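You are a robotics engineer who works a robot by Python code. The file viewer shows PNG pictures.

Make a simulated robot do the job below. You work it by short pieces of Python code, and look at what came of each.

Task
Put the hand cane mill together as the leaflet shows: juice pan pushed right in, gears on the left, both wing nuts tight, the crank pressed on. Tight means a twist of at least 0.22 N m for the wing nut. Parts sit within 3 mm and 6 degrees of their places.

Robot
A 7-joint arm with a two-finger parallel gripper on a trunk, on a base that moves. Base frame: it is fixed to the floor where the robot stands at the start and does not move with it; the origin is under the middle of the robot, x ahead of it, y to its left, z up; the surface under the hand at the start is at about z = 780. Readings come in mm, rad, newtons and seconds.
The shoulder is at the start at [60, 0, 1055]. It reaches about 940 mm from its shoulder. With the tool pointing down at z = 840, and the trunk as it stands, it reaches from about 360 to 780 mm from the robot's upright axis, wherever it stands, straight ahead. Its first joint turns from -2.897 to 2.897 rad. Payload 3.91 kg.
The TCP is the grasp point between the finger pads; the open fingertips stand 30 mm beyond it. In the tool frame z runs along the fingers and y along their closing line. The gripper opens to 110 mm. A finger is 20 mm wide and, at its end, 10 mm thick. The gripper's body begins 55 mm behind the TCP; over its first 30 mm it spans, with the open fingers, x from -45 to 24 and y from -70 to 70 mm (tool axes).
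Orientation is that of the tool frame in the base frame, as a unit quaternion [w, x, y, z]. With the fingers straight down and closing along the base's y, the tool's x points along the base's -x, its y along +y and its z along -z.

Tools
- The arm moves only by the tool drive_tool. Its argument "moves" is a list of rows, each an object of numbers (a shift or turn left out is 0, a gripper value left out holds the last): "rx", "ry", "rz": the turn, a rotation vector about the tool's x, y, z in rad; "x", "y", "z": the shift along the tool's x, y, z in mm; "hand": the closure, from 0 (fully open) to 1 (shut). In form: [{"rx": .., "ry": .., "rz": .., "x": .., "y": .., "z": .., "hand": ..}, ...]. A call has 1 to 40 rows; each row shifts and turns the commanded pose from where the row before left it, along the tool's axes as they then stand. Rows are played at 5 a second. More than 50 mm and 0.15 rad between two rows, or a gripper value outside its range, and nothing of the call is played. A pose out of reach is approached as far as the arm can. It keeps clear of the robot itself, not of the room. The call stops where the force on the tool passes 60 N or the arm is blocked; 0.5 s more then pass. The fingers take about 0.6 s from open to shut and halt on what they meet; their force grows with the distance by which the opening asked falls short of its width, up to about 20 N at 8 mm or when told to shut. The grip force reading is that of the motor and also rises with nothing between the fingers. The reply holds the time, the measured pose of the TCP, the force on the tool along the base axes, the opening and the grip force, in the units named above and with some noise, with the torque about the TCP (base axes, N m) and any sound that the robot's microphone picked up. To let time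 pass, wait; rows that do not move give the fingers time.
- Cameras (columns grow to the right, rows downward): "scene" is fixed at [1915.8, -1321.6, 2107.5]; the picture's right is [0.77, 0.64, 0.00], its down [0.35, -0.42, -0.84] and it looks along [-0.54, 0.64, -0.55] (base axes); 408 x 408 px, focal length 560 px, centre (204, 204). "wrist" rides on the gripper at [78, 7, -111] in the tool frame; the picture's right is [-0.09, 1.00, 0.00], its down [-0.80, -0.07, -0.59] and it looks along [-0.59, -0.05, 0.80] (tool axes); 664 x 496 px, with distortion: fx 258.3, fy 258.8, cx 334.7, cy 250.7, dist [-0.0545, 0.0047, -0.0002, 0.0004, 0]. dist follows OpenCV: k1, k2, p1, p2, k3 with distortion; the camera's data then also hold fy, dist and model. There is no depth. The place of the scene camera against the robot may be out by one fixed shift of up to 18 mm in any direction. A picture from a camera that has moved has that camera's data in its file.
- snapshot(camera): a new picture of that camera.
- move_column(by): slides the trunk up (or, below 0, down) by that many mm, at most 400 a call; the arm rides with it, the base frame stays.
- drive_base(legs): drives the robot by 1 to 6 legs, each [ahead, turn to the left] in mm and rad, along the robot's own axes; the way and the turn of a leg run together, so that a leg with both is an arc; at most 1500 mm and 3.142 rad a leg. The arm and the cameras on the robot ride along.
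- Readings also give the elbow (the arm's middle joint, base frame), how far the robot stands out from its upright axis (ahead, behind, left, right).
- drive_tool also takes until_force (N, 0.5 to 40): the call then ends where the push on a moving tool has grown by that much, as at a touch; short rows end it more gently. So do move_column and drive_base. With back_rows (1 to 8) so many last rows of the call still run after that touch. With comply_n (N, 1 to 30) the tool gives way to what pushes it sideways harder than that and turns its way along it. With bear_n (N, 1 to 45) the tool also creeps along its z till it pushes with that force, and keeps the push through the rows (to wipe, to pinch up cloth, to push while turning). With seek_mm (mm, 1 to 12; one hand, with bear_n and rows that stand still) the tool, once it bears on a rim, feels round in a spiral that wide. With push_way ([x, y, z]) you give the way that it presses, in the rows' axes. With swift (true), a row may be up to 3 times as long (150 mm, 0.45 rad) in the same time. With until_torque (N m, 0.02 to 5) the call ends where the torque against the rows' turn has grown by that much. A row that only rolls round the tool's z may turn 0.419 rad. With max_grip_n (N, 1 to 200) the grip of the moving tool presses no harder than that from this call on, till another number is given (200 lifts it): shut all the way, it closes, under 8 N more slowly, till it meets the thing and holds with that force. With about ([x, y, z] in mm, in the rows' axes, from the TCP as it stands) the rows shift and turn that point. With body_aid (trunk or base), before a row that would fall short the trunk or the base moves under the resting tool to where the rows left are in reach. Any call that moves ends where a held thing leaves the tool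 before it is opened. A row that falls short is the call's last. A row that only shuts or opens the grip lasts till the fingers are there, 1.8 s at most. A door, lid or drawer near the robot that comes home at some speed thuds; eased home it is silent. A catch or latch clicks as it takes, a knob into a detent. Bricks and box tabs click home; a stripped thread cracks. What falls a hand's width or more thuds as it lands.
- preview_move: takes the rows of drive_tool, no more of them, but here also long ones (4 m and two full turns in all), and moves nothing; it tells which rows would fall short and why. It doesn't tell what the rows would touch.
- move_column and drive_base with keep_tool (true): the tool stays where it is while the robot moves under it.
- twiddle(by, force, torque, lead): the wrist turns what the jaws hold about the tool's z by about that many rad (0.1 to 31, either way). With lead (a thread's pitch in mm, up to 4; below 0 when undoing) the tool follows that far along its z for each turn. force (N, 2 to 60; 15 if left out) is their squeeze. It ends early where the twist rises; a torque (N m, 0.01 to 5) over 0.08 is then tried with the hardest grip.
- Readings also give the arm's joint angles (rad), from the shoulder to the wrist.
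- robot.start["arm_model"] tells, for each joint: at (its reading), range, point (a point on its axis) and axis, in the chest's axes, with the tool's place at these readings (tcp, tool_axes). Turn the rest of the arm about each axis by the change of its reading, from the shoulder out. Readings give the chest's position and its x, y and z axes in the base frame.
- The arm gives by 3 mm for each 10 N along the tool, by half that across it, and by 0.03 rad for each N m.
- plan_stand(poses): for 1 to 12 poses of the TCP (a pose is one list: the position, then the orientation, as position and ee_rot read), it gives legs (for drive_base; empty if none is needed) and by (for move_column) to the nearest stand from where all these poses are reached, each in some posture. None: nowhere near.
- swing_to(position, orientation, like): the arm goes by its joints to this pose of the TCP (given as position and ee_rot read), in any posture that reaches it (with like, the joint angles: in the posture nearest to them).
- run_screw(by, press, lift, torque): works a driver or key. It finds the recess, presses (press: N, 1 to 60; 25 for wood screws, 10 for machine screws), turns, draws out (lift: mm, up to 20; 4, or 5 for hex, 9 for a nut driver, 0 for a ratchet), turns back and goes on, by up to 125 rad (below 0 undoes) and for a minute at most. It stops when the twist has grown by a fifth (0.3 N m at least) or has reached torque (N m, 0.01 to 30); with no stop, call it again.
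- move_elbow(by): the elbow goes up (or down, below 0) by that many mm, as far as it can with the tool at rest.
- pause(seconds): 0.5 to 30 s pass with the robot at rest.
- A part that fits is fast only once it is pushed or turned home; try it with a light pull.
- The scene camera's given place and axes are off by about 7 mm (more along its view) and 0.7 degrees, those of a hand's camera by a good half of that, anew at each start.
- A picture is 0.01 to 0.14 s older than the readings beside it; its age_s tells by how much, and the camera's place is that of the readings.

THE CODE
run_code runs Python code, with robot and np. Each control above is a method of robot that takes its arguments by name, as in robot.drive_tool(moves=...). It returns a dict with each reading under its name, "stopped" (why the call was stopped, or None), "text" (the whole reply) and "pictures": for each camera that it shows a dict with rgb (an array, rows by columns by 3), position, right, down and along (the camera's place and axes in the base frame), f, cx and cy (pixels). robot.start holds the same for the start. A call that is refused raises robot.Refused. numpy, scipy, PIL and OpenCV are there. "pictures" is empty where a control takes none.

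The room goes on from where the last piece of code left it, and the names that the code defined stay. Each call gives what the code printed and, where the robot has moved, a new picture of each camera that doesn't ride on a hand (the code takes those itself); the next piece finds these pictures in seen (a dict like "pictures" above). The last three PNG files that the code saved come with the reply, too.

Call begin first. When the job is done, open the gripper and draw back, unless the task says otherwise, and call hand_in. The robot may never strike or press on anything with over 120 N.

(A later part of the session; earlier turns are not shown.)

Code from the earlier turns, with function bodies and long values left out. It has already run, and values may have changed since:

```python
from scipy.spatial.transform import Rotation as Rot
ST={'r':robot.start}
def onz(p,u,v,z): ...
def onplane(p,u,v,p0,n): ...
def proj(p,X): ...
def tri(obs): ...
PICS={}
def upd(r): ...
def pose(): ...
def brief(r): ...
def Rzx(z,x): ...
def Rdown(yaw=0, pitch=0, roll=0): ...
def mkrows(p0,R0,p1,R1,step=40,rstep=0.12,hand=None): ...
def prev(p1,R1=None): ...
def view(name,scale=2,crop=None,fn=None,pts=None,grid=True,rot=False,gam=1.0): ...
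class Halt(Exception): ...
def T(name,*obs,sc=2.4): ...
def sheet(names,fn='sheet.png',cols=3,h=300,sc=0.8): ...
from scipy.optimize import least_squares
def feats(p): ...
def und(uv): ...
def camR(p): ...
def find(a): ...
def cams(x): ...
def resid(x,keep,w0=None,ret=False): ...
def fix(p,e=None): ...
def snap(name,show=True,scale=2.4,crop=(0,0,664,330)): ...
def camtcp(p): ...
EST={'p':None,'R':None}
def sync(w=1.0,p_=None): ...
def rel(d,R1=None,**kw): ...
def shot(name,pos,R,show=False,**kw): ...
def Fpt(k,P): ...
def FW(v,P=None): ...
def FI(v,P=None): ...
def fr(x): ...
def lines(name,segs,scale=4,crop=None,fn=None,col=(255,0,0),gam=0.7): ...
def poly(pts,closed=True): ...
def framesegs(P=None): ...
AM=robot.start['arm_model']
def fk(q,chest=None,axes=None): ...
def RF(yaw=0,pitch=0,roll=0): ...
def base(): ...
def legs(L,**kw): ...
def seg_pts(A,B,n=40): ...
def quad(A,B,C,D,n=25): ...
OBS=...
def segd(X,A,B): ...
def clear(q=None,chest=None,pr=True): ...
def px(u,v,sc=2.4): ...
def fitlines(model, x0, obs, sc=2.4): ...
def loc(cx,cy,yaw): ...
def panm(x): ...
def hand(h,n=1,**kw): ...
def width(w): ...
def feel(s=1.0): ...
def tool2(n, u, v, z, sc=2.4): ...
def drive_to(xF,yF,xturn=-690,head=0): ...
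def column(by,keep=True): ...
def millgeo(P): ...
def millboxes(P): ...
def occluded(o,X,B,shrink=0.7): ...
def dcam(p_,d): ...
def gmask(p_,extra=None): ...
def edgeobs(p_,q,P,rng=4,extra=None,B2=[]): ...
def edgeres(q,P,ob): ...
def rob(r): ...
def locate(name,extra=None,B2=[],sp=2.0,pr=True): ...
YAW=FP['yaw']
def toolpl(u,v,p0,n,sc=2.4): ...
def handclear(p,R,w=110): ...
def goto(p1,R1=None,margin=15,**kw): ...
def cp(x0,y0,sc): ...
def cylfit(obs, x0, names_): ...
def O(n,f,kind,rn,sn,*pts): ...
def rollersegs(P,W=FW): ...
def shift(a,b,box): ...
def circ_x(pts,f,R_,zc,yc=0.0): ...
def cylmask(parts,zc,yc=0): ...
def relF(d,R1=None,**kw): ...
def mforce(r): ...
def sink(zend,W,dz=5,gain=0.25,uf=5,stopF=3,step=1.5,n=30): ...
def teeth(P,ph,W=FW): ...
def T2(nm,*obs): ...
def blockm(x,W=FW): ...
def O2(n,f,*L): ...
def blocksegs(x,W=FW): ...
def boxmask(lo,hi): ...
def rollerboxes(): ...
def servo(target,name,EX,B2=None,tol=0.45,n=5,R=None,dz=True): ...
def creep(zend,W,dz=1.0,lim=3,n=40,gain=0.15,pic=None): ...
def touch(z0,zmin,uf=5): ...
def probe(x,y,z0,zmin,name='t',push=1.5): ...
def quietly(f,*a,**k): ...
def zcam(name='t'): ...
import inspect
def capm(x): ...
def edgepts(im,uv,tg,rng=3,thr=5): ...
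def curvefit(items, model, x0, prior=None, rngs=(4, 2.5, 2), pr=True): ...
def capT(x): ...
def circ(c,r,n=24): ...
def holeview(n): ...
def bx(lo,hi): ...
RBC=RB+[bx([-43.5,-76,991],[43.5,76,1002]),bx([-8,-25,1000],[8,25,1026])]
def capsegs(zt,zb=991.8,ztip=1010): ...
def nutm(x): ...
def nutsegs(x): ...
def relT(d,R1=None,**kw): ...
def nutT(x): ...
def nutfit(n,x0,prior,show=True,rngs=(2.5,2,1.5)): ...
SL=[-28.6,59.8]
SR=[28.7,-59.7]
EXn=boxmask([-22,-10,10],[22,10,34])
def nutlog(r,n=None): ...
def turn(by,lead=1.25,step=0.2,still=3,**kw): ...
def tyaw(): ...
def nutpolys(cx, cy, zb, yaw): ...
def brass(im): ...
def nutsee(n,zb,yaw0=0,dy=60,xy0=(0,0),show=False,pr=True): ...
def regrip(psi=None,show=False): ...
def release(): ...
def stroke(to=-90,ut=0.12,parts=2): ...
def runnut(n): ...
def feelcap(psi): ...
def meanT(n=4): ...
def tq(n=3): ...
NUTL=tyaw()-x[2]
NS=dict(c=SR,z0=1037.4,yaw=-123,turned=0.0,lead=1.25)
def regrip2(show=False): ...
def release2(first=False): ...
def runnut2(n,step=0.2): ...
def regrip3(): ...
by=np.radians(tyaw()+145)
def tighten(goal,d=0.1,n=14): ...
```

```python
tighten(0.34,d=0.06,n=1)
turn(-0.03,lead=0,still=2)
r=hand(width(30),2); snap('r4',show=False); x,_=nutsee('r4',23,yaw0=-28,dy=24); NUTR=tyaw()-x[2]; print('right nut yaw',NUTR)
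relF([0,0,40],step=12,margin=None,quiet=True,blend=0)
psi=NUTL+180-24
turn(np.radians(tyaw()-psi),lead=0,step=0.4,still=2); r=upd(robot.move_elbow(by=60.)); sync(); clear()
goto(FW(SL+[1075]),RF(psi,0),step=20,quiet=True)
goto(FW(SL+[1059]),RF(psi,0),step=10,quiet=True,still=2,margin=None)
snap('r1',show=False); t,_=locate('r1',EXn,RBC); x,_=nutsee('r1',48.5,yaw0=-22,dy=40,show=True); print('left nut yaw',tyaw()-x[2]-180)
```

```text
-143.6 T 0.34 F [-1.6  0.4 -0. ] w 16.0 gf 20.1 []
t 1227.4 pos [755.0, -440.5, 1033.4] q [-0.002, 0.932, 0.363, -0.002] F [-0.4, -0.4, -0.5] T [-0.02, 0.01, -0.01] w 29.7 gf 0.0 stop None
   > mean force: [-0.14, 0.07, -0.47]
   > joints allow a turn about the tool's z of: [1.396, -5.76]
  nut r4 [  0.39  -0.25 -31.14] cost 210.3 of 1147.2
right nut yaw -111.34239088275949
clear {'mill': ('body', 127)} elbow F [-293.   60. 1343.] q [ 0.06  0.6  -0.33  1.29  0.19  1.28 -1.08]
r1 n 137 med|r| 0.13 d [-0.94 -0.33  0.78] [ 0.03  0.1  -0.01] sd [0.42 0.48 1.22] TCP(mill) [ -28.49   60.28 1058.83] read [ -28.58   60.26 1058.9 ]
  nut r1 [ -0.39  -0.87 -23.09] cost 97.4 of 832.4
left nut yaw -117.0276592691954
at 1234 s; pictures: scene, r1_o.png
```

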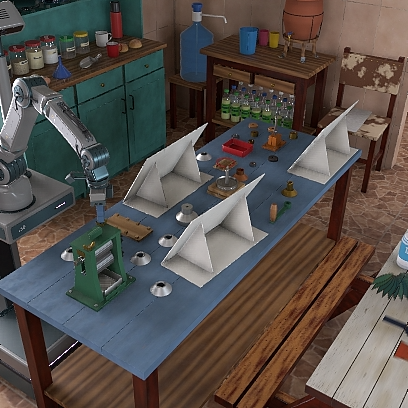

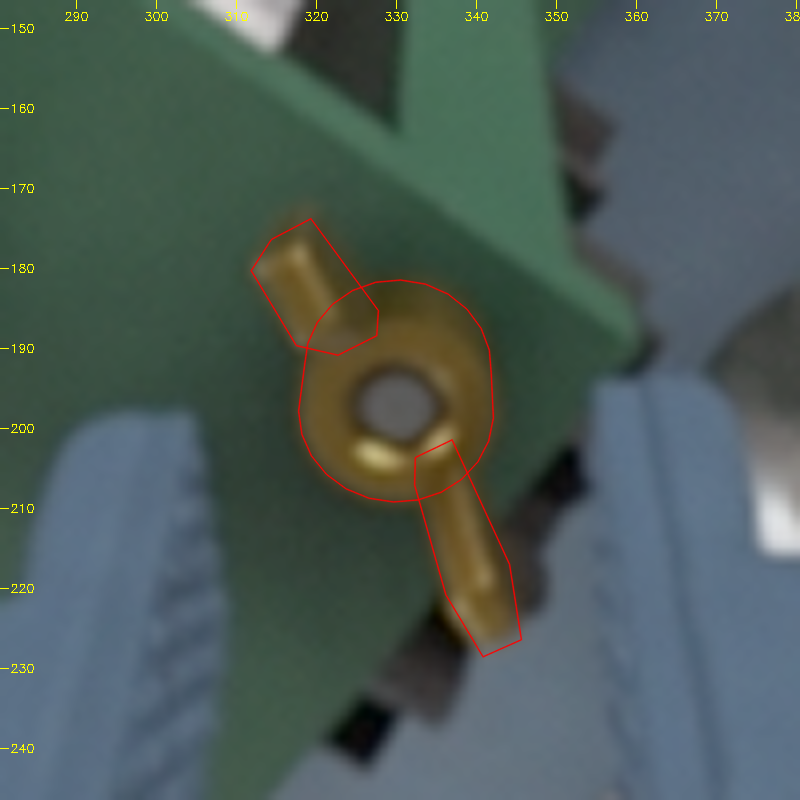

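```python
r=relF([0,-0.4,-25.2],step=5,margin=None,quiet=True,still=2,blend=0,until_force=4)
snap('r2',show=False); t,_=locate('r2',EXn,RBC); x,_=nutsee('r2',23,yaw0=-22,dy=16); y0=tyaw()-x[2]
relT([np.clip(x[0]+0.7,-1,1),np.clip(x[1]+0.3,-1,1),0],margin=None,quiet=True,blend=0)
r=upd(robot.drive_tool(moves=[dict(hand=1.0)]+[dict(x=0.)]*3)); nutlog(r)
tighten(0.32,d=0.035,n=8)
turn(-0.03,lead=0,still=2)
r=hand(width(30),2); snap('r4',show=False); x,_=nutsee('r4',23,yaw0=-28,dy=24,show=True); print('nut turned by',y0-(tyaw()-x[2]))
```

```text
r2 n 138 med|r| 0.09 d [0.12 0.36 0.67] [-0.05  0.04  0.02] sd [0.34 0.43 1.09] TCP(mill) [ -27.85   60.88 1033.21] read [ -26.99   62.43 1031.8 ]
  nut r2 [  0.11  -0.9  -22.88] cost 138.5 of 1080.2
[ -28.    60.3 1032.6] F[ 0.7  1.3 -0. ] T[0.01, -0.02, -0.02] w15.2
37.8 T 0.135 F [-0.   1.1  0.4] w 15.2 gf 19.9 []
36.1 T 0.158 F [-0.  -0.3  0.1] w 15.3 gf 19.6 []
34.1 T 0.182 F [ 0.3 -0.2  0.6] w 15.5 gf 20.4 []
32.2 T 0.282 F [-0.3 -0.9 -0.1] w 15.6 gf 20.2 []
29.9 T 0.325 F [-0.2 -0.4 -0.2] w 15.9 gf 20.2 []
t 1247.4 pos [688.1, -324.3, 1034.1] q [0.0, -0.313, 0.95, 0.001] F [0.2, 0.7, -0.9] T [0.02, 0.02, 0.02] w 29.5 gf 0.1 stop None
   > mean force: [-0.3, -0.03, -0.88]
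   > joints allow a turn about the tool's z of: [4.538, -2.443]
  nut r4 [ -0.26  -0.31 -29.31] cost 124.0 of 1089.8
nut turned by 2.1344376005186803
at 1247 s; pictures: scene, r4_o.png
```

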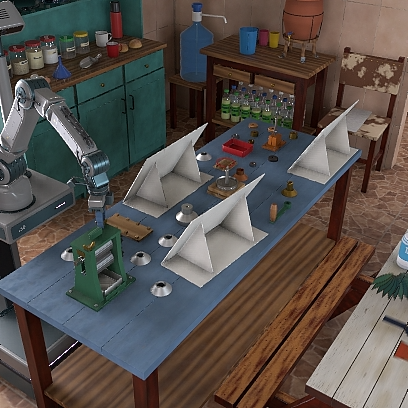

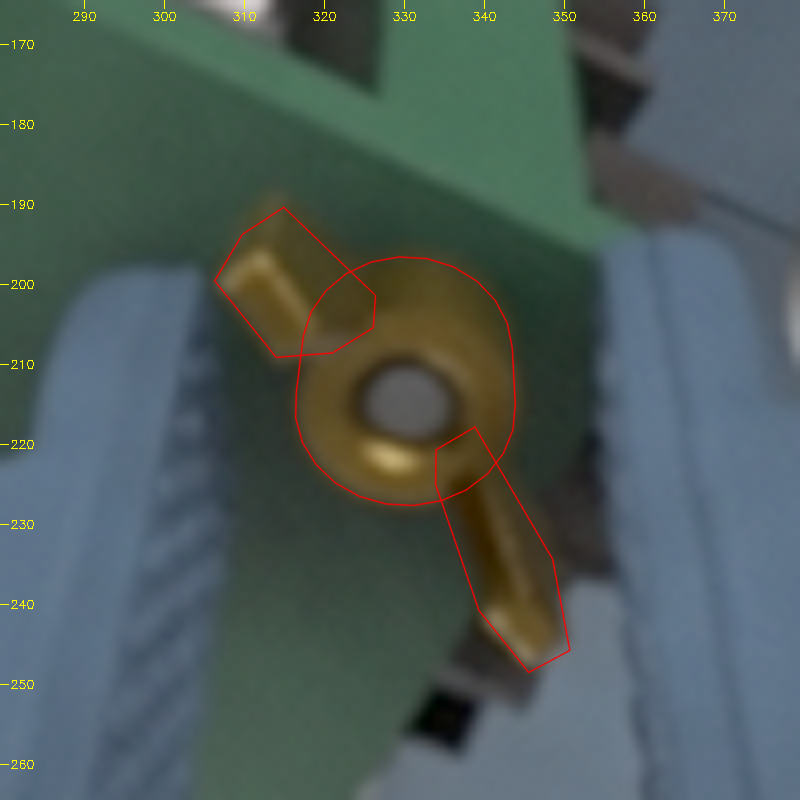

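```python
relF([0,0,45],step=12,margin=None,quiet=True,blend=0); sync()
goto(FW([-150,90,1150]),RF(0,0),step=30,quiet=True); clear()
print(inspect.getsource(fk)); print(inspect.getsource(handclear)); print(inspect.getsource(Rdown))
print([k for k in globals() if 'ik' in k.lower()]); print({k:(FI(v).min(0).round(),FI(v).max(0).round()) for k,v in OBS.items()})
print([ (j['range']) for j in robot.start['arm_model']['joints']] if 'joints' in robot.start['arm_model'] else robot.start['arm_model'])
print(ST['r']['chest position'],ST['r']['chest axes'])
```

```text
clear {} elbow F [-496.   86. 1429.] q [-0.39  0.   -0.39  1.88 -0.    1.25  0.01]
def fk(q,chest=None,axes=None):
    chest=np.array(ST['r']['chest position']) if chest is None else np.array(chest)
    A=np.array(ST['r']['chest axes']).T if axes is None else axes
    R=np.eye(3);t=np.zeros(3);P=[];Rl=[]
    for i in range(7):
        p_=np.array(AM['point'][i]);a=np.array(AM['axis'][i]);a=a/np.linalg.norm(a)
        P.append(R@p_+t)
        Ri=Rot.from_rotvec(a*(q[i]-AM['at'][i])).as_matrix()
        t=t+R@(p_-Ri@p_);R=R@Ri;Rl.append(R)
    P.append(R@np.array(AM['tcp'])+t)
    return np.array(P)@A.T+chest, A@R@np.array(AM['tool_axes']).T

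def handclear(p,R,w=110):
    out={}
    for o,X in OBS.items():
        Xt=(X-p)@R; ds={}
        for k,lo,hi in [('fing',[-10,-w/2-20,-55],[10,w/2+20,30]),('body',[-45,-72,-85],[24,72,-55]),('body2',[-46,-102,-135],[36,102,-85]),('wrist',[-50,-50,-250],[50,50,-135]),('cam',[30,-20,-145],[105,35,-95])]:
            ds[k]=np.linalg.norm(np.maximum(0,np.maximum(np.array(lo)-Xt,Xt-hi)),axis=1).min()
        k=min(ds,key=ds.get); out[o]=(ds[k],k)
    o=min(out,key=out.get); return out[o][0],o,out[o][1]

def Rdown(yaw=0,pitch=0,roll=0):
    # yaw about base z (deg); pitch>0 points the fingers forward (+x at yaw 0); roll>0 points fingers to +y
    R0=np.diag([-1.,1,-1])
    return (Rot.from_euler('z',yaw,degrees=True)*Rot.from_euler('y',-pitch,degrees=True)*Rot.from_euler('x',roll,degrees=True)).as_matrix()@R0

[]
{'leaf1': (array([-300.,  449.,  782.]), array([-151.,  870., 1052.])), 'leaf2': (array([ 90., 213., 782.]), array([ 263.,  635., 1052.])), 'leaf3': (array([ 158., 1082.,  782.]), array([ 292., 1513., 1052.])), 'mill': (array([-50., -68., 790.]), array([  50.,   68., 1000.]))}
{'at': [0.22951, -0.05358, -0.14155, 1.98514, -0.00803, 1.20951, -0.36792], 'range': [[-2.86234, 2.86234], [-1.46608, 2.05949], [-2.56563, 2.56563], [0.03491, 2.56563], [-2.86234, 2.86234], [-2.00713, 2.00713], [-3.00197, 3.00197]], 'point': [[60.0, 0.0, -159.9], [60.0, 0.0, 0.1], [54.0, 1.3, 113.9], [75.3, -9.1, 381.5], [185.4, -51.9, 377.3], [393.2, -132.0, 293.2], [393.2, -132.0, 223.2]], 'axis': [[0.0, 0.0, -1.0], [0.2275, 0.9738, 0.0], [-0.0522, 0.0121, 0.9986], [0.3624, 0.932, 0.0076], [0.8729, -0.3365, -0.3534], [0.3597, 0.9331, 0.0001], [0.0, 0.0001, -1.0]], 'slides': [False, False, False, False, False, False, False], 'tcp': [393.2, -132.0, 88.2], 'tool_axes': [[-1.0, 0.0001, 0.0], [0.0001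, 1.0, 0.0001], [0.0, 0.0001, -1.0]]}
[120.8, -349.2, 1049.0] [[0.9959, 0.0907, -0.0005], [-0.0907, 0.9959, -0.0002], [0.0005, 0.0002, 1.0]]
at 1250 s; pictures: scene
```

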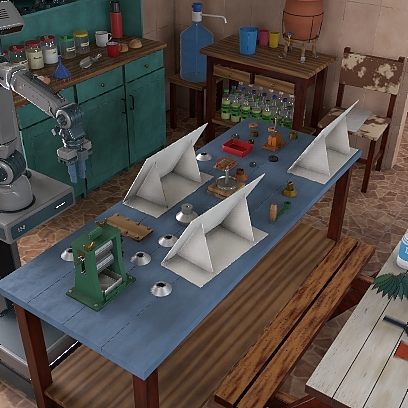

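```python
QR=np.array(AM['range'])
aY=np.radians(YAW); AX=np.array([[np.cos(aY),-np.sin(aY),0],[np.sin(aY),np.cos(aY),0],[0,0,1]])
def ik(p,R,chest,q0=None,axes=None):
    q0=np.array([0,0.8,0,1.2,0,0.9,0]) if q0 is None else np.array(q0); axes=AX if axes is None else axes
    def f(q):
        P,R_=fk(q,chest,axes); return np.r_[P[7]-p,200*Rot.from_matrix(R_@R.T).as_rotvec(),0.3*(q-q0),1.0*q[2]]
    s_=least_squares(f,np.clip(q0,QR[:,0]+.01,QR[:,1]-.01),bounds=(QR[:,0],QR[:,1])); return s_.x,np.linalg.norm(s_.fun[:6])
def clr(q,chest,axes=None,w=50):
    P,R=fk(q,chest,AX if axes is None else axes); out={}
    for o,X in OBS.items():
        for k,(A,B,r_) in {'upper':(P[1],P[3],60),'fore1':(P[3],P[4],55),'fore2':(P[4],P[5],52),'wrist':(P[5],P[7]-R[:,2]*125,52)}.items(): out[(o,k)]=segd(X,A,B)-r_
    k=min(out,key=out.get); h=handclear(P[7],R,w)
    return (k,int(out[k])),(h[1],h[2],int(h[0]))
for by_ in(780,860,940):
  for yaw in(0,-15,-30):
    for pit in(25,35,45):
        ch=FW([-544,by_,1161]); R_=RF(yaw,pit); p_=FW([303,702,842])-R_[:,2]*12
        q,e=ik(p_,R_,ch)
        if e<1: print(by_,yaw,pit,q.round(2),clr(q,ch))
```

```text
780 0 25 [ 0.12  1.4   0.01  0.72  0.07  0.59 -0.16] ((('leaf2', 'wrist'), 19), ('leaf2', 'body2', 0))
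780 0 35 [ 0.14  1.32  0.06  0.96  0.12  0.26 -0.25] ((('leaf2', 'wrist'), 19), ('leaf2', 'body2', 0))
780 0 45 [ 0.2   1.3   0.15  1.12 -0.19 -0.04 -0.03] ((('leaf2', 'wrist'), 18), ('leaf2', 'body2', 0))
780 -15 25 [ 0.07  1.41 -0.03  0.71 -0.1   0.6   0.26] ((('leaf2', 'wrist'), 37), ('leaf2', 'body2', 0))
780 -15 35 [ 0.03  1.32 -0.09  0.96 -0.18  0.27  0.4 ] ((('leaf2', 'wrist'), 40), ('leaf2', 'body2', 0))
780 -15 45 [-0.08  1.31 -0.26  1.11  0.24 -0.02  0.12] ((('leaf2', 'wrist'), 43), ('leaf2', 'body2', 0))
780 -30 25 [ 0.03  1.45 -0.05  0.61 -0.24  0.71  0.65] ((('leaf2', 'wrist'), 52), ('leaf2', 'body2', 0))
780 -30 35 [-0.03  1.36 -0.13  0.87 -0.46  0.42  0.94] ((('leaf2', 'wrist'), 59), ('leaf2', 'body2', 1))
780 -30 45 [-0.15  1.36 -0.33  1.02 -0.82  0.22  1.47] ((('leaf2', 'wrist'), 67), ('leaf2', 'body2', 4))
860 0 25 [ 0.23  1.48  0.02  0.54  0.12  0.69 -0.31] ((('leaf2', 'wrist'), 19), ('leaf2', 'body2', 0))
860 0 35 [ 0.27  1.37  0.08  0.86  0.24  0.34 -0.48] ((('leaf2', 'wrist'), 19), ('leaf2', 'body2', 0))
860 0 45 [ 0.4   1.35  0.32  1.02 -0.05  0.04 -0.39] ((('leaf2', 'wrist'), 18), ('leaf2', 'body2', 0))
860 -15 25 [ 0.19  1.47 -0.01  0.57 -0.03  0.67  0.1 ] ((('leaf2', 'wrist'), 37), ('leaf2', 'body2', 0))
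860 -15 35 [ 0.17  1.36 -0.03  0.88 -0.07  0.3   0.15] ((('leaf2', 'wrist'), 40), ('leaf2', 'body2', 0))
860 -15 45 [ 0.13  1.32 -0.11  1.05  0.08 -0.01  0.07] ((('leaf2', 'wrist'), 43), ('leaf2', 'body2', 0))
860 -30 25 [ 0.15  1.51 -0.04  0.49 -0.18  0.75  0.49] ((('leaf1', 'upper'), 37), ('leaf2', 'body2', 0))
860 -30 35 [ 0.1   1.39 -0.11  0.81 -0.36  0.4   0.73] ((('leaf2', 'wrist'), 59), ('leaf2', 'body2', 1))
860 -30 45 [-0.06  1.38 -0.4   0.98 -0.36  0.13  0.98] ((('leaf2', 'wrist'), 67), ('leaf2', 'body2', 4))
940 0 35 [ 0.36  1.47  0.06  0.62  0.32  0.49 -0.62] ((('leaf2', 'wrist'), 19), ('leaf2', 'body2', 0))
940 0 45 [ 0.46  1.42  0.24  0.85  0.57  0.21 -1.03] ((('leaf2', 'wrist'), 18), ('leaf2', 'body2', 0))
940 -15 35 [ 0.3   1.44  0.    0.7   0.05  0.4  -0.08] ((('leaf2', 'wrist'), 40), ('leaf2', 'body2', 0))
940 -15 45 [ 0.32  1.38  0.05  0.91  0.02  0.07 -0.09] ((('leaf2', 'wrist'), 43), ('leaf2', 'body2', 0))
940 -30 35 [ 0.23  1.46 -0.07  0.65 -0.25  0.46  0.49] ((('leaf1', 'upper'), 54), ('leaf2', 'body2', 1))
940 -30 45 [ 0.13  1.41 -0.27  0.87 -0.32  0.15  0.75] ((('leaf2', 'wrist'), 67), ('leaf2', 'body2', 4))
at 1250 s; pictures: none, as the robot has not moved
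```

```python
for by_ in(800,850,900):
    ch=FW([-544,by_,1161])
    for pit in(22,28,34):
        R_=RF(0,pit); p_=FW([294,840,797])-R_[:,2]*30; q,e=ik(p_,R_,ch); print('hub',by_,pit,round(e,1),q.round(2),clr(q,ch))
    for xx in(150,175,200):
        R_=RF(-90,0); p_=FW([xx,845,812]); q,e=ik(p_,R_,ch,[0,1,0,1,0,0.7,1.5]); print('   top',by_,xx,round(e,1),q.round(2),clr(q,ch))
view('g10',scale=2.4,crop=(0,0,400,250),gam=0.8)
```

```text
hub 800 22 0.0 [-0.06  1.42 -0.01  0.76 -0.03  0.59  0.08] ((('leaf1', 'upper'), 67), ('leaf2', 'body2', 106))
hub 800 28 0.0 [-0.07  1.36 -0.02  0.93 -0.05  0.37  0.11] ((('leaf1', 'upper'), 86), ('leaf2', 'body2', 105))
hub 800 34 0.0 [-0.08  1.32 -0.04  1.05 -0.05  0.18  0.13] ((('leaf1', 'upper'), 97), ('leaf2', 'body2', 105))
   top 800 150 0.0 [-0.07  1.24 -0.01  1.16  0.01  0.74  1.64] ((('leaf1', 'upper'), 123), ('leaf3', 'cam', 143))
   top 800 175 0.0 [-0.07  1.3  -0.    1.01  0.01  0.83  1.64] ((('leaf1', 'upper'), 103), ('leaf3', 'cam', 140))
   top 800 200 0.0 [-0.07  1.39 -0.    0.81  0.    0.94  1.63] ((('leaf1', 'upper'), 76), ('leaf3', 'cam', 137))
hub 850 22 0.0 [ 0.01  1.41  0.    0.77  0.01  0.58 -0.02] ((('leaf1', 'upper'), 68), ('leaf2', 'body2', 106))
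hub 850 28 0.0 [ 0.02  1.35  0.    0.94  0.01  0.36 -0.03] ((('leaf1', 'upper'), 87), ('leaf2', 'body2', 105))
hub 850 34 0.0 [ 0.02  1.32  0.01  1.06  0.01  0.17 -0.03] ((('leaf1', 'upper'), 98), ('leaf2', 'body2', 105))
   top 850 150 0.0 [ 0.01  1.23 -0.    1.17  0.01  0.74  1.56] ((('leaf1', 'upper'), 124), ('leaf3', 'cam', 143))
   top 850 175 0.0 [ 0.01  1.3  -0.    1.02  0.    0.83  1.56] ((('leaf1', 'upper'), 104), ('leaf3', 'cam', 140))
   top 850 200 0.0 [ 0.01  1.38 -0.    0.83  0.    0.93  1.56] ((('leaf1', 'upper'), 78), ('leaf3', 'cam', 137))
hub 900 22 0.0 [ 0.09  1.42  0.01  0.74  0.04  0.59 -0.12] ((('leaf1', 'upper'), 65), ('leaf2', 'body2', 106))
hub 900 28 0.0 [ 0.1   1.36  0.02  0.92  0.07  0.38 -0.16] ((('leaf1', 'upper'), 85), ('leaf2', 'body2', 105))
hub 900 34 0.0 [ 0.12  1.33  0.06  1.04  0.07  0.18 -0.19] ((('leaf1', 'upper'), 96), ('leaf2', 'body2', 105))
   top 900 150 0.0 [ 0.09  1.24 -0.    1.16  0.    0.74  1.48] ((('leaf1', 'upper'), 123), ('leaf3', 'cam', 143))
   top 900 175 0.0 [ 0.08  1.31 -0.    1.    0.    0.83  1.49] ((('leaf1', 'upper'), 102), ('leaf3', 'cam', 140))
   top 900 200 0.0 [ 0.08  1.39 -0.    0.81  0.    0.94  1.49] ((('leaf1', 'upper'), 75), ('leaf3', 'cam', 137))
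at 1250 s; pictures: g10.png
```

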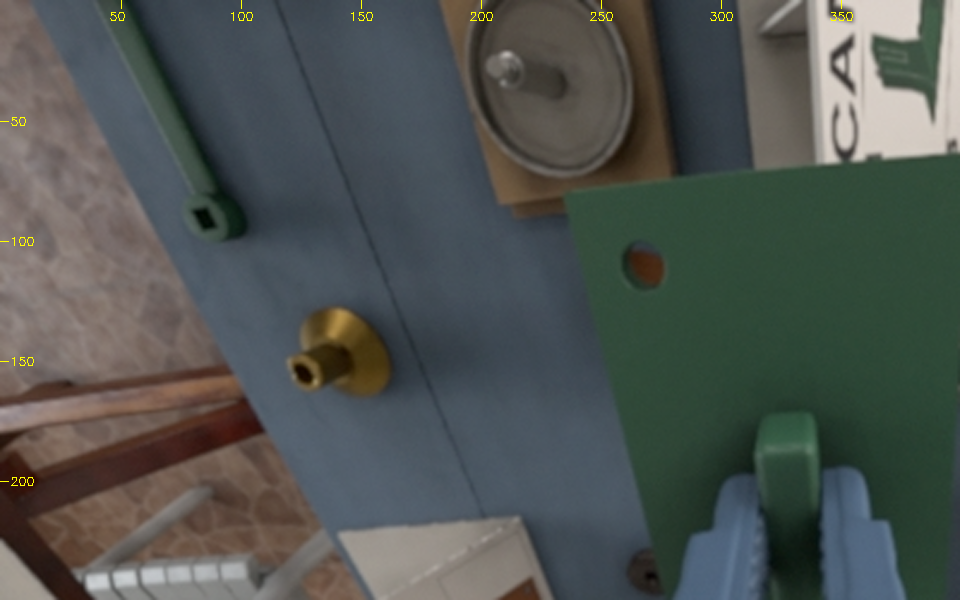

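```python
goto(FW([-180,90,1090]),RF(0,0),step=30,quiet=True,hand=width(50))
column(112,False); print(FI(pose()[0]))
drive_to(-548,850)
clear()
```

```text
t 1252.9 pos [534.7, -307.1, 1203.2] q [0.0, -0.042, 0.999, 0.001] F [0.4, -0.9, 0.3] T [0.01, -0.02, -0.02] w 49.5 gf 0.1 stop None
[121.1, -347.7, 1160.7]
clear {} elbow F [-506.   83. 1541.] q [-0.42 -0.02 -0.41  2.09 -0.    1.08  0.02]
[-179.722   90.371 1203.2  ]
t 1254.2 pos [442.2, -314.6, 1204.0] q [0.001, -0.042, 0.999, 0.001] F [0.2, -0.3, -0.1] T [0.0, 0.0, 0.02] w 49.5 gf 0.1 stop None
base [29.5, -354.4, 0.097] chest [27.0, -354.7, 1161.6] F [-689.641   87.601] head 0.15313950822585376
t 1258.3 pos [-12.3, 56.4, 1202.2] q [0.002, 0.736, -0.677, 0.0] F [0.6, -0.4, 0.6] T [-0.03, -0.01, 0.02] w 49.5 gf 0.2 stop None
base [26.7, -352.6, 1.664] chest [27.1, -355.7, 1161.6] F [-689.629   86.596] head 90.12460850284636
t 1262.4 pos [-78.7, 802.1, 1204.4] q [0.002, 0.736, -0.677, 0.0] F [0.5, -0.4, -0.1] T [0.02, -0.02, -0.02] w 49.5 gf 0.1 stop None
base [-40.9, 388.6, 1.662] chest [-39.9, 389.3, 1160.5] F [-690.857  834.602] head 90.11268029018527
t 1266.6 pos [374.8, 422.9, 1203.0] q [-0.001, -0.034, 0.999, 0.002] F [-0.5, 0.7, 1.1] T [0.0, 0.02, -0.03] w 49.5 gf 0.0 stop None
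base [-38.2, 388.4, 0.075] chest [-38.8, 390.3, 1160.6] F [-689.673  835.501] head -0.8070443392588675
t 1268.1 pos [517.2, 441.7, 1202.5] q [-0.003, -0.042, 0.999, 0.001] F [1.2, -0.6, -0.3] T [-0.03, 0.04, -0.01] w 49.5 gf 0.0 stop None
base [105.8, 403.9, 0.092] chest [104.1, 402.5, 1161.9] F [-546.254  835.088] head -0.013381128958076971
clear {} elbow F [-455.  832. 1542.] q [-0.42 -0.02 -0.41  2.09 -0.    1.08  0.02]
at 1268 s; pictures: scene
```

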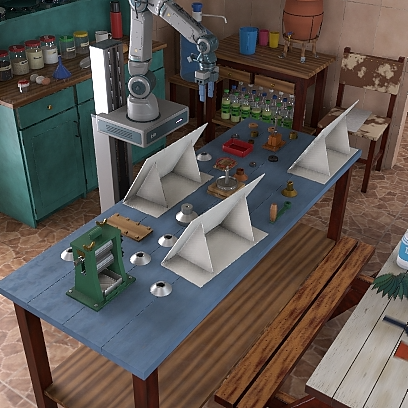

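```python
goto(FW([60,838,1170]),RF(0,5),step=35,quiet=True); clear()
r=upd(robot.move_elbow(by=40.)); sync(); clear()
shot('k1',FW([170,800,990]),RF(0,10),step=30); clear()
shot('k2',FW([255,835,890]),RF(0,22),step=25); clear()
view('k1',scale=2.4,crop=(0,0,664,330),gam=0.8); view('k2',scale=3.5,crop=(60,60,480,300),gam=0.8)
```

```text
clear {} elbow F [-293.  876. 1485.] q [-0.28  0.46 -0.38  1.57  0.2   1.05 -0.14]
clear {} elbow F [-293.  875. 1486.] q [-0.28  0.46 -0.38  1.58  0.2   1.05 -0.14]
clear {'leaf2': ('body2', 105)} elbow F [-165.  863. 1362.] q [-0.12  0.92 -0.29  1.31  0.34  0.79 -0.27]
clear {'leaf1': ('upper', 135), 'leaf2': ('body2', 115), 'leaf3': ('body2', 158)} elbow F [-122.  869. 1262.] q [-0.12  1.2  -0.24  1.04  0.39  0.55 -0.22]
at 1274 s; pictures: scene, k1.png, k2.png
```

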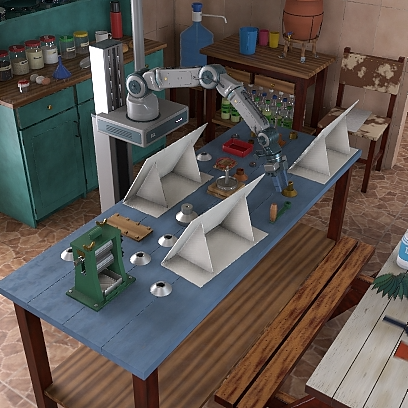

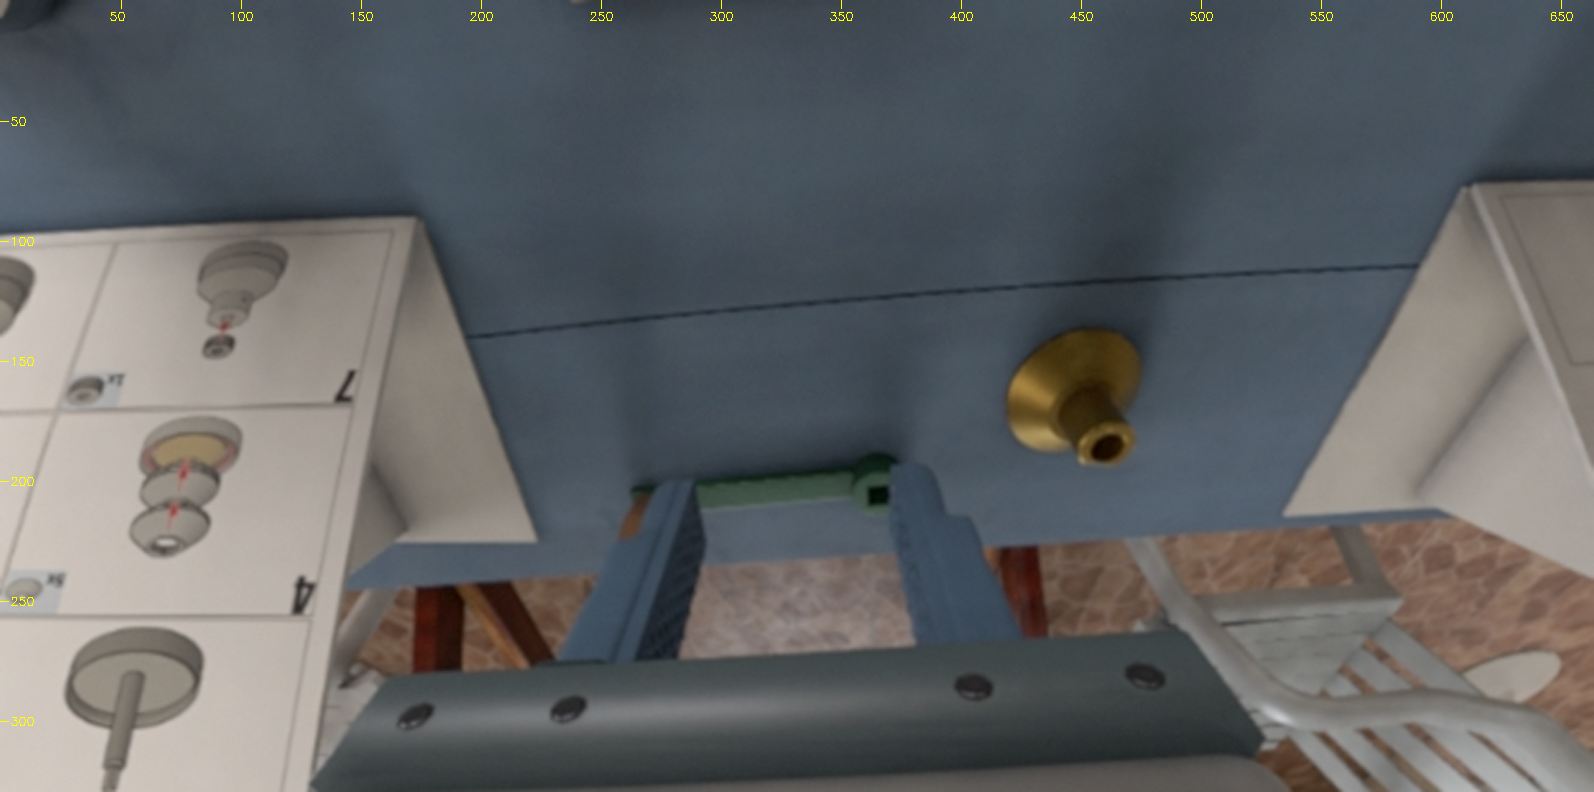

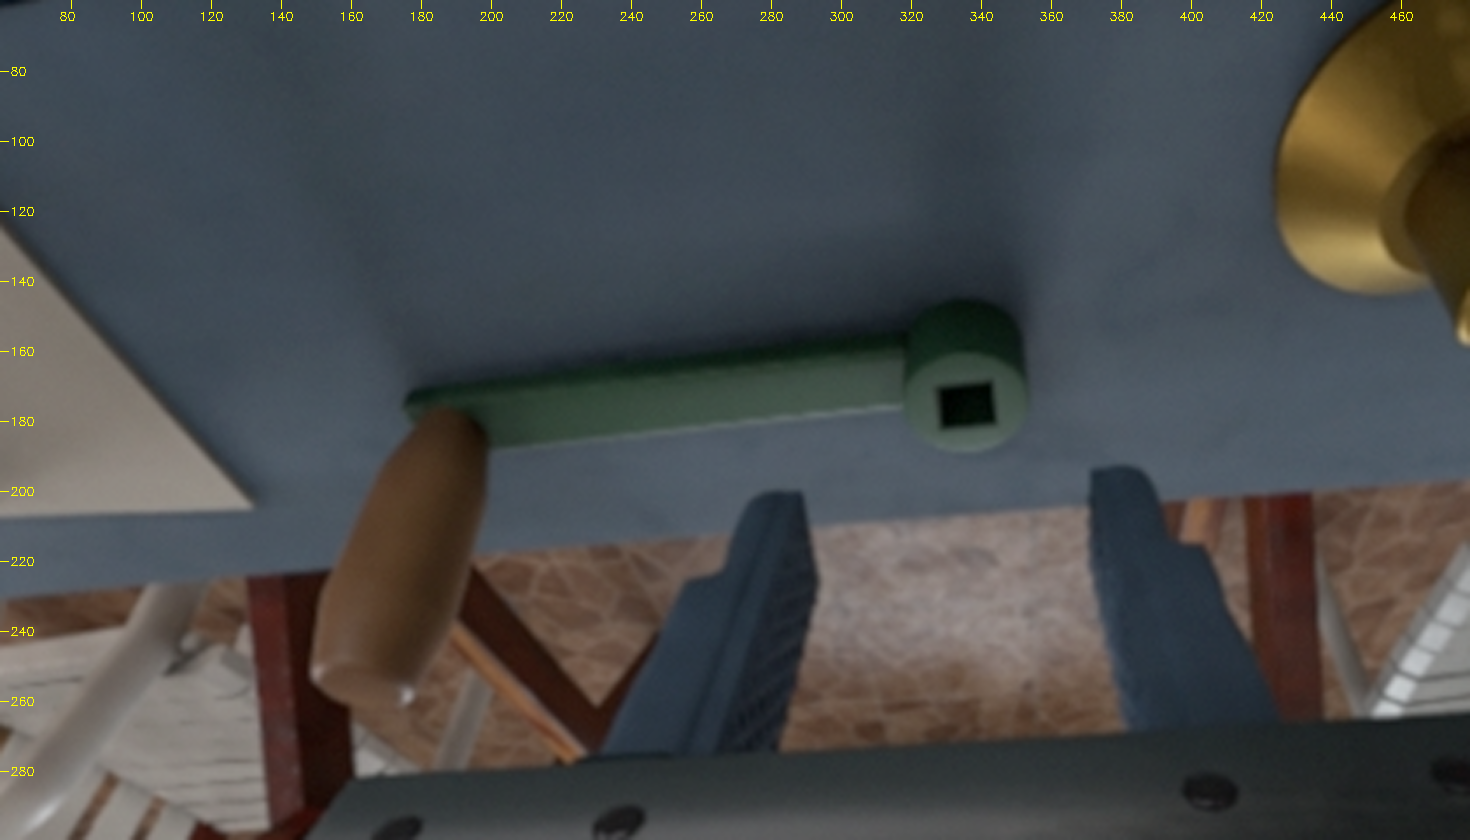

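```python
b2=cp(60,60,3.5)
hc=T2('hub',('k1',px(878,494)),('k2',b2(967,405)))
for z in(801,803):
    print(z,[FI(onz(PICS['k2'],*b2(*uv),z)).round(1)[:2] for uv in[(938,388),(993,382),(997,424),(941,429),(905,405),(1029,400),(968,451),(966,353)]])
for z in(780.5,782): print('base',z,[FI(onz(PICS['k2'],*b2(*uv),z)).round(1)[:2] for uv in[(965,300),(900,334),(520,377)]])
for z in(787,789): print('arm',z,[FI(onz(PICS['k2'],*b2(*uv),z)).round(1)[:2] for uv in[(900,346),(900,409),(520,392),(520,446),(405,407)]])
for z in(855,863): print('handle',z,[FI(onz(PICS['k2'],*b2(*uv),z)).round(1)[:2] for uv in[(365,682),(313,672),(415,692)]])
view('k2',scale=10,crop=(290,130,380,200),gam=0.6)
```

```text
hub [292.4 839.3 802. ] [[0.5, 0.4], [-0.8, -0.7]]
801 [array([288.1, 833.3]), array([287.7, 846.6]), array([301.3, 846.9]), array([301.4, 832.7]), array([292.5, 824.7]), array([294.2, 855.1]), array([309.9, 838.9]), array([278.5, 840.8])]
803 [array([286.4, 833.4]), array([285.9, 846.6]), array([299.4, 846.9]), array([299.5, 832.8]), array([290.7, 824.9]), array([292.4, 855. ]), array([307.9, 839. ]), array([276.8, 840.9])]
base 780.5 [array([279.2, 841.2]), array([287.5, 824. ]), array([289.2, 722.5])]
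base 782 [array([278.1, 841.2]), array([286.3, 824.2]), array([288. , 723.4])]
arm 787 [array([286. , 824.3]), array([306.3, 821.5]), array([288.8, 724.3]), array([307., 715.]), array([289.6, 691.6])]
arm 789 [array([284.4, 824.5]), array([304.5, 821.7]), array([287.1, 725.6]), array([305.2, 716.5]), array([288. , 693.3])]
handle 855 [array([316.5, 685.2]), array([310.4, 675.4]), array([322.8, 694.8])]
handle 863 [array([304.4, 696.2]), array([298.7, 687. ]), array([310.2, 705.1])]
at 1274 s; pictures: k2.png
```

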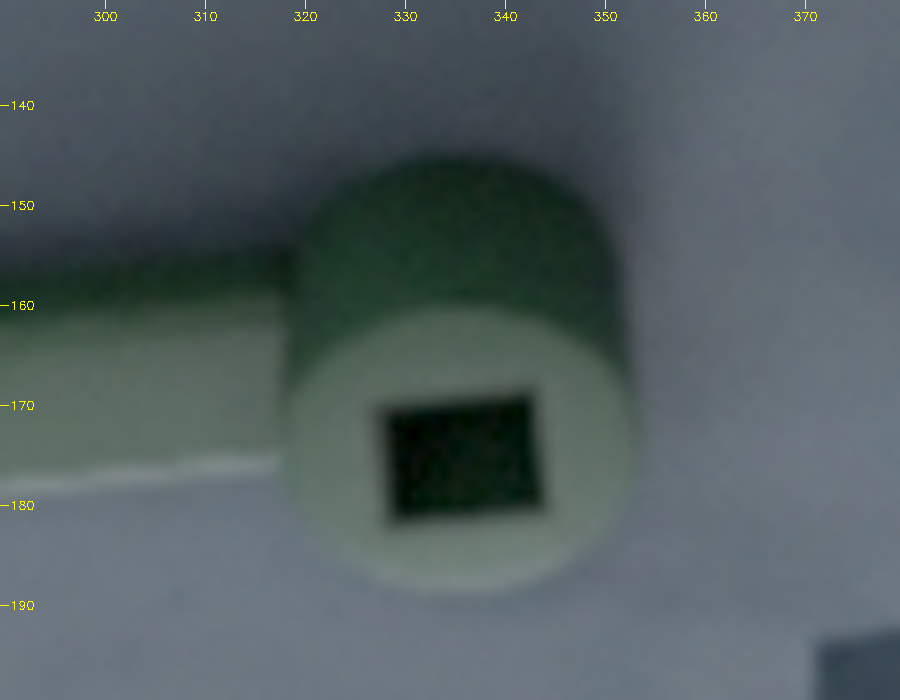

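```python
Rk=RF(0,22)
goto(FW([285.3,840,850]),Rk,step=15,hand=width(44),quiet=True,still=2); clear()
snap('k3',show=False); view('k3',scale=6,crop=(240,130,420,260),gam=0.7)
print(FI(onz(PICS['k3'],335,200,802)))
lines('k3',circ([293.5,840,802],15.5),scale=6,crop=(240,130,420,260))
```

```text
clear {'leaf1': ('upper', 75), 'leaf2': ('body2', 120), 'leaf3': ('body2', 154)} elbow F [-109.  865. 1191.] q [-0.1   1.4  -0.26  0.75  0.38  0.64 -0.16]
[309.876 844.333 802.   ]
at 1276 s; pictures: scene, k3.png, k3_o.png
```

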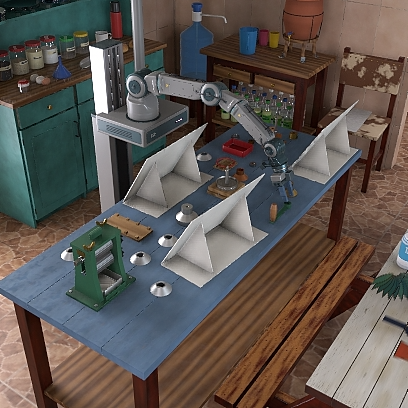

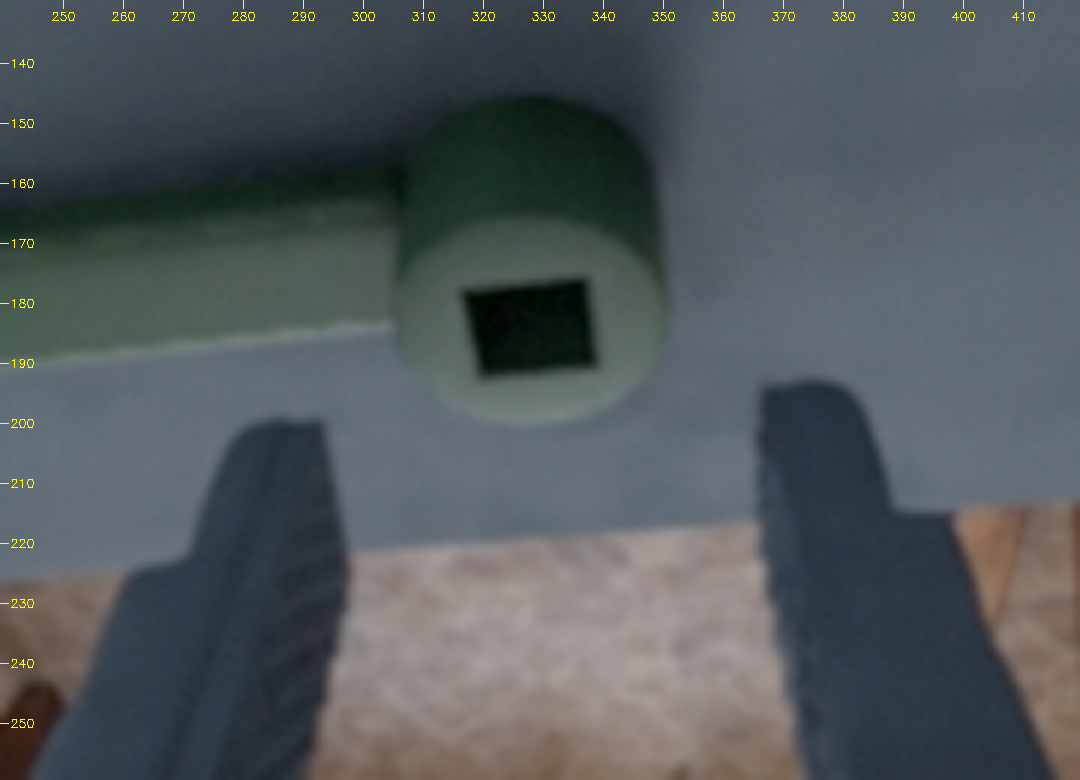

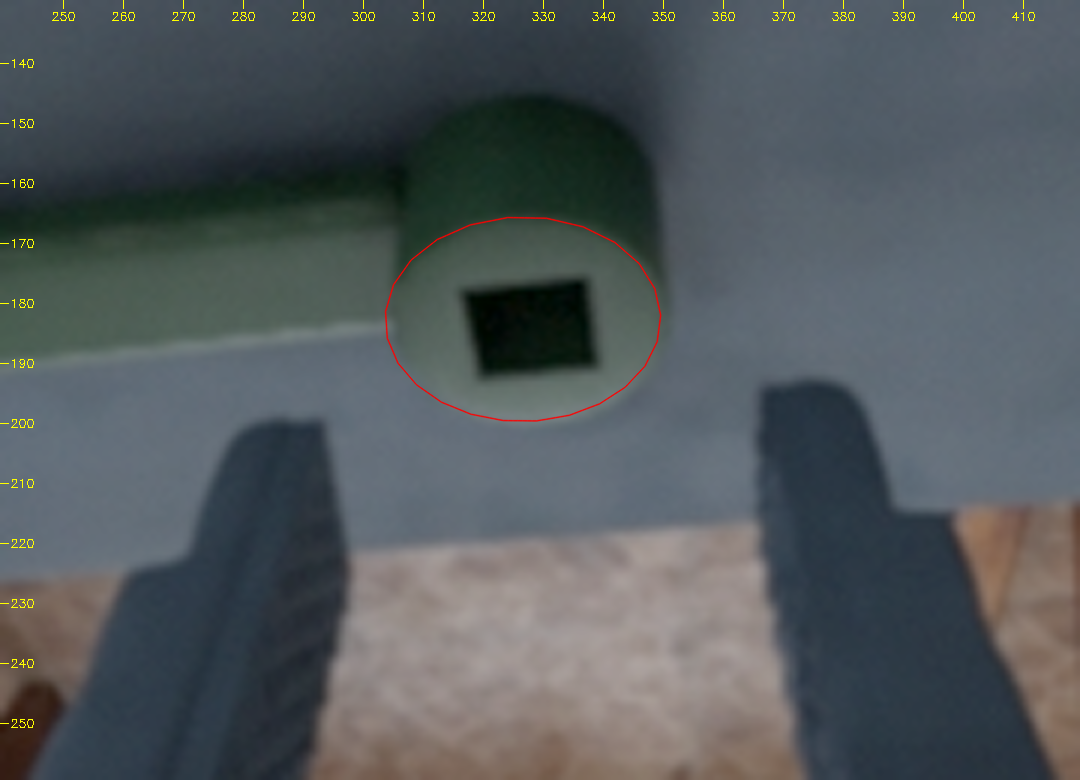

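```python
relF([0,-0.5,-25],step=6,margin=None,quiet=True,still=2,blend=0,until_force=4)
for k in range(10):
    r=relF([0,0,-1],margin=None,quiet=True,still=3,blend=0); F=mforce(r); print(FI(r['position']).round(1),F.round(1))
    if F[2]>1.5: break
relF([0,0,2.0],margin=None,quiet=True,still=2,blend=0); clear()
r=hand(1.0,2,max_grip_n=6); r=hand(1.0,2,max_grip_n=200); print(mforce(r))
snap('k4',show=False); view('k4',scale=3.5,crop=(60,60,480,300),gam=0.8)
```

```text
[286.4 840.4 826.1] [ 0.4 -0.5 -0.3]
[286.6 840.3 822.3] [-0.   0.   0.2]
[286.7 840.6 822.3] [-0.1  0.3  0.4]
[286.8 840.8 821.8] [0.  0.2 1.3]
[286.1 839.5 821.8] [-0.   0.3  2.2]
clear {'leaf1': ('upper', 49), 'leaf2': ('body2', 119), 'leaf3': ('body2', 156)} elbow F [-108.  862. 1162.] q [-0.09  1.47 -0.27  0.67  0.37  0.65 -0.14]
t 1283.9 pos [932.9, 480.5, 822.4] q [0.187, -0.044, 0.981, 0.008] F [0.6, -0.5, 0.5] T [0.01, 0.04, -0.03] w 31.8 gf 5.6 stop None
   > mean force: [-0.2, -0.04, 0.36]
   > joints allow a turn about the tool's z of: [3.316, -3.142]
t 1284.6 pos [932.9, 480.5, 822.4] q [0.187, -0.044, 0.981, 0.008] F [-1.4, -0.9, 0.5] T [-0.03, -0.01, -0.04] w 31.7 gf 19.4 stop None
   > mean force: [-0.46, -0.41, 0.49]
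   > joints allow a turn about the tool's z of: [3.316, -3.142]
[-0.494 -0.368  0.49 ]
at 1285 s; pictures: scene, k4.png
```

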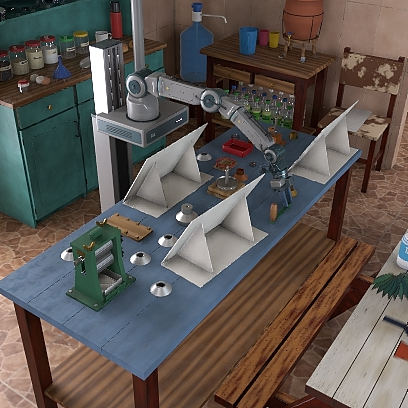

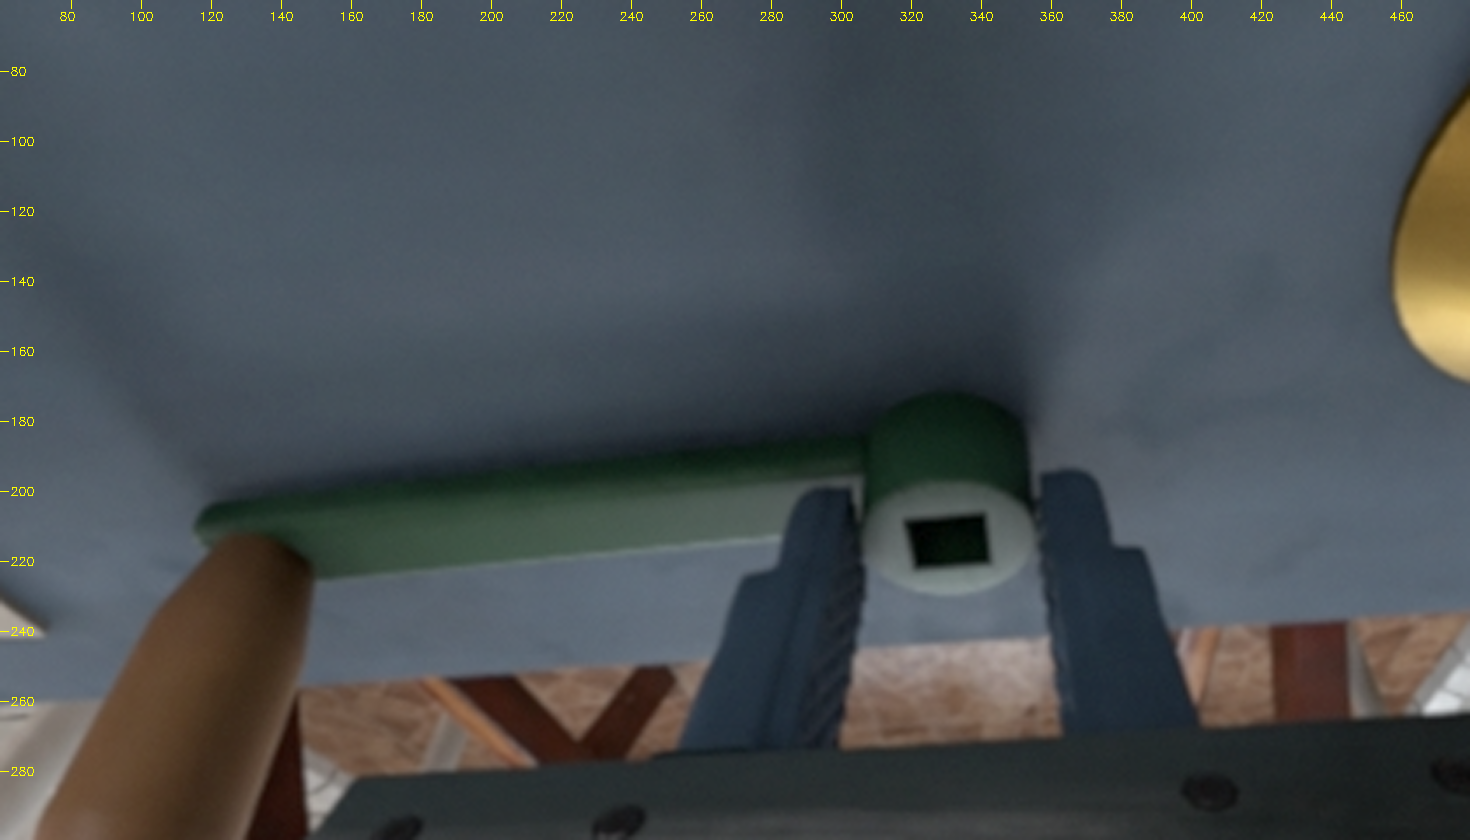

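```python
for k in range(3):
    r=relF([-40,0,0.6 if k==0 else 0],step=5,margin=None,quiet=True,still=3,blend=0,until_force=8); print(FI(r['position']).round(1),mforce(r).round(1),r['wrist_torque'],r['grip_width'])
clear(); snap('k5',show=False); view('k5',scale=2.4,crop=(0,0,664,330),gam=0.8)
```

```text
[246.5 840.3 823.8] [ 0.2 -0.5  0.6] [-0.07, -0.03, -0.05] 30.6
[207.4 840.3 823.1] [ 0.1  0.3 -0.1] [-0.02, -0.04, 0.07] 29.3
[166.4 841.2 823.2] [0.5 0.1 0. ] [-0.01, 0.02, 0.1] 29.3
clear {'leaf1': ('fore2', 130), 'leaf2': ('body2', 122), 'leaf3': ('body2', 161)} elbow F [-129.  861. 1287.] q [-0.08  1.13 -0.1   1.45  0.39  0.19 -0.32]
at 1292 s; pictures: scene, k5.png
```

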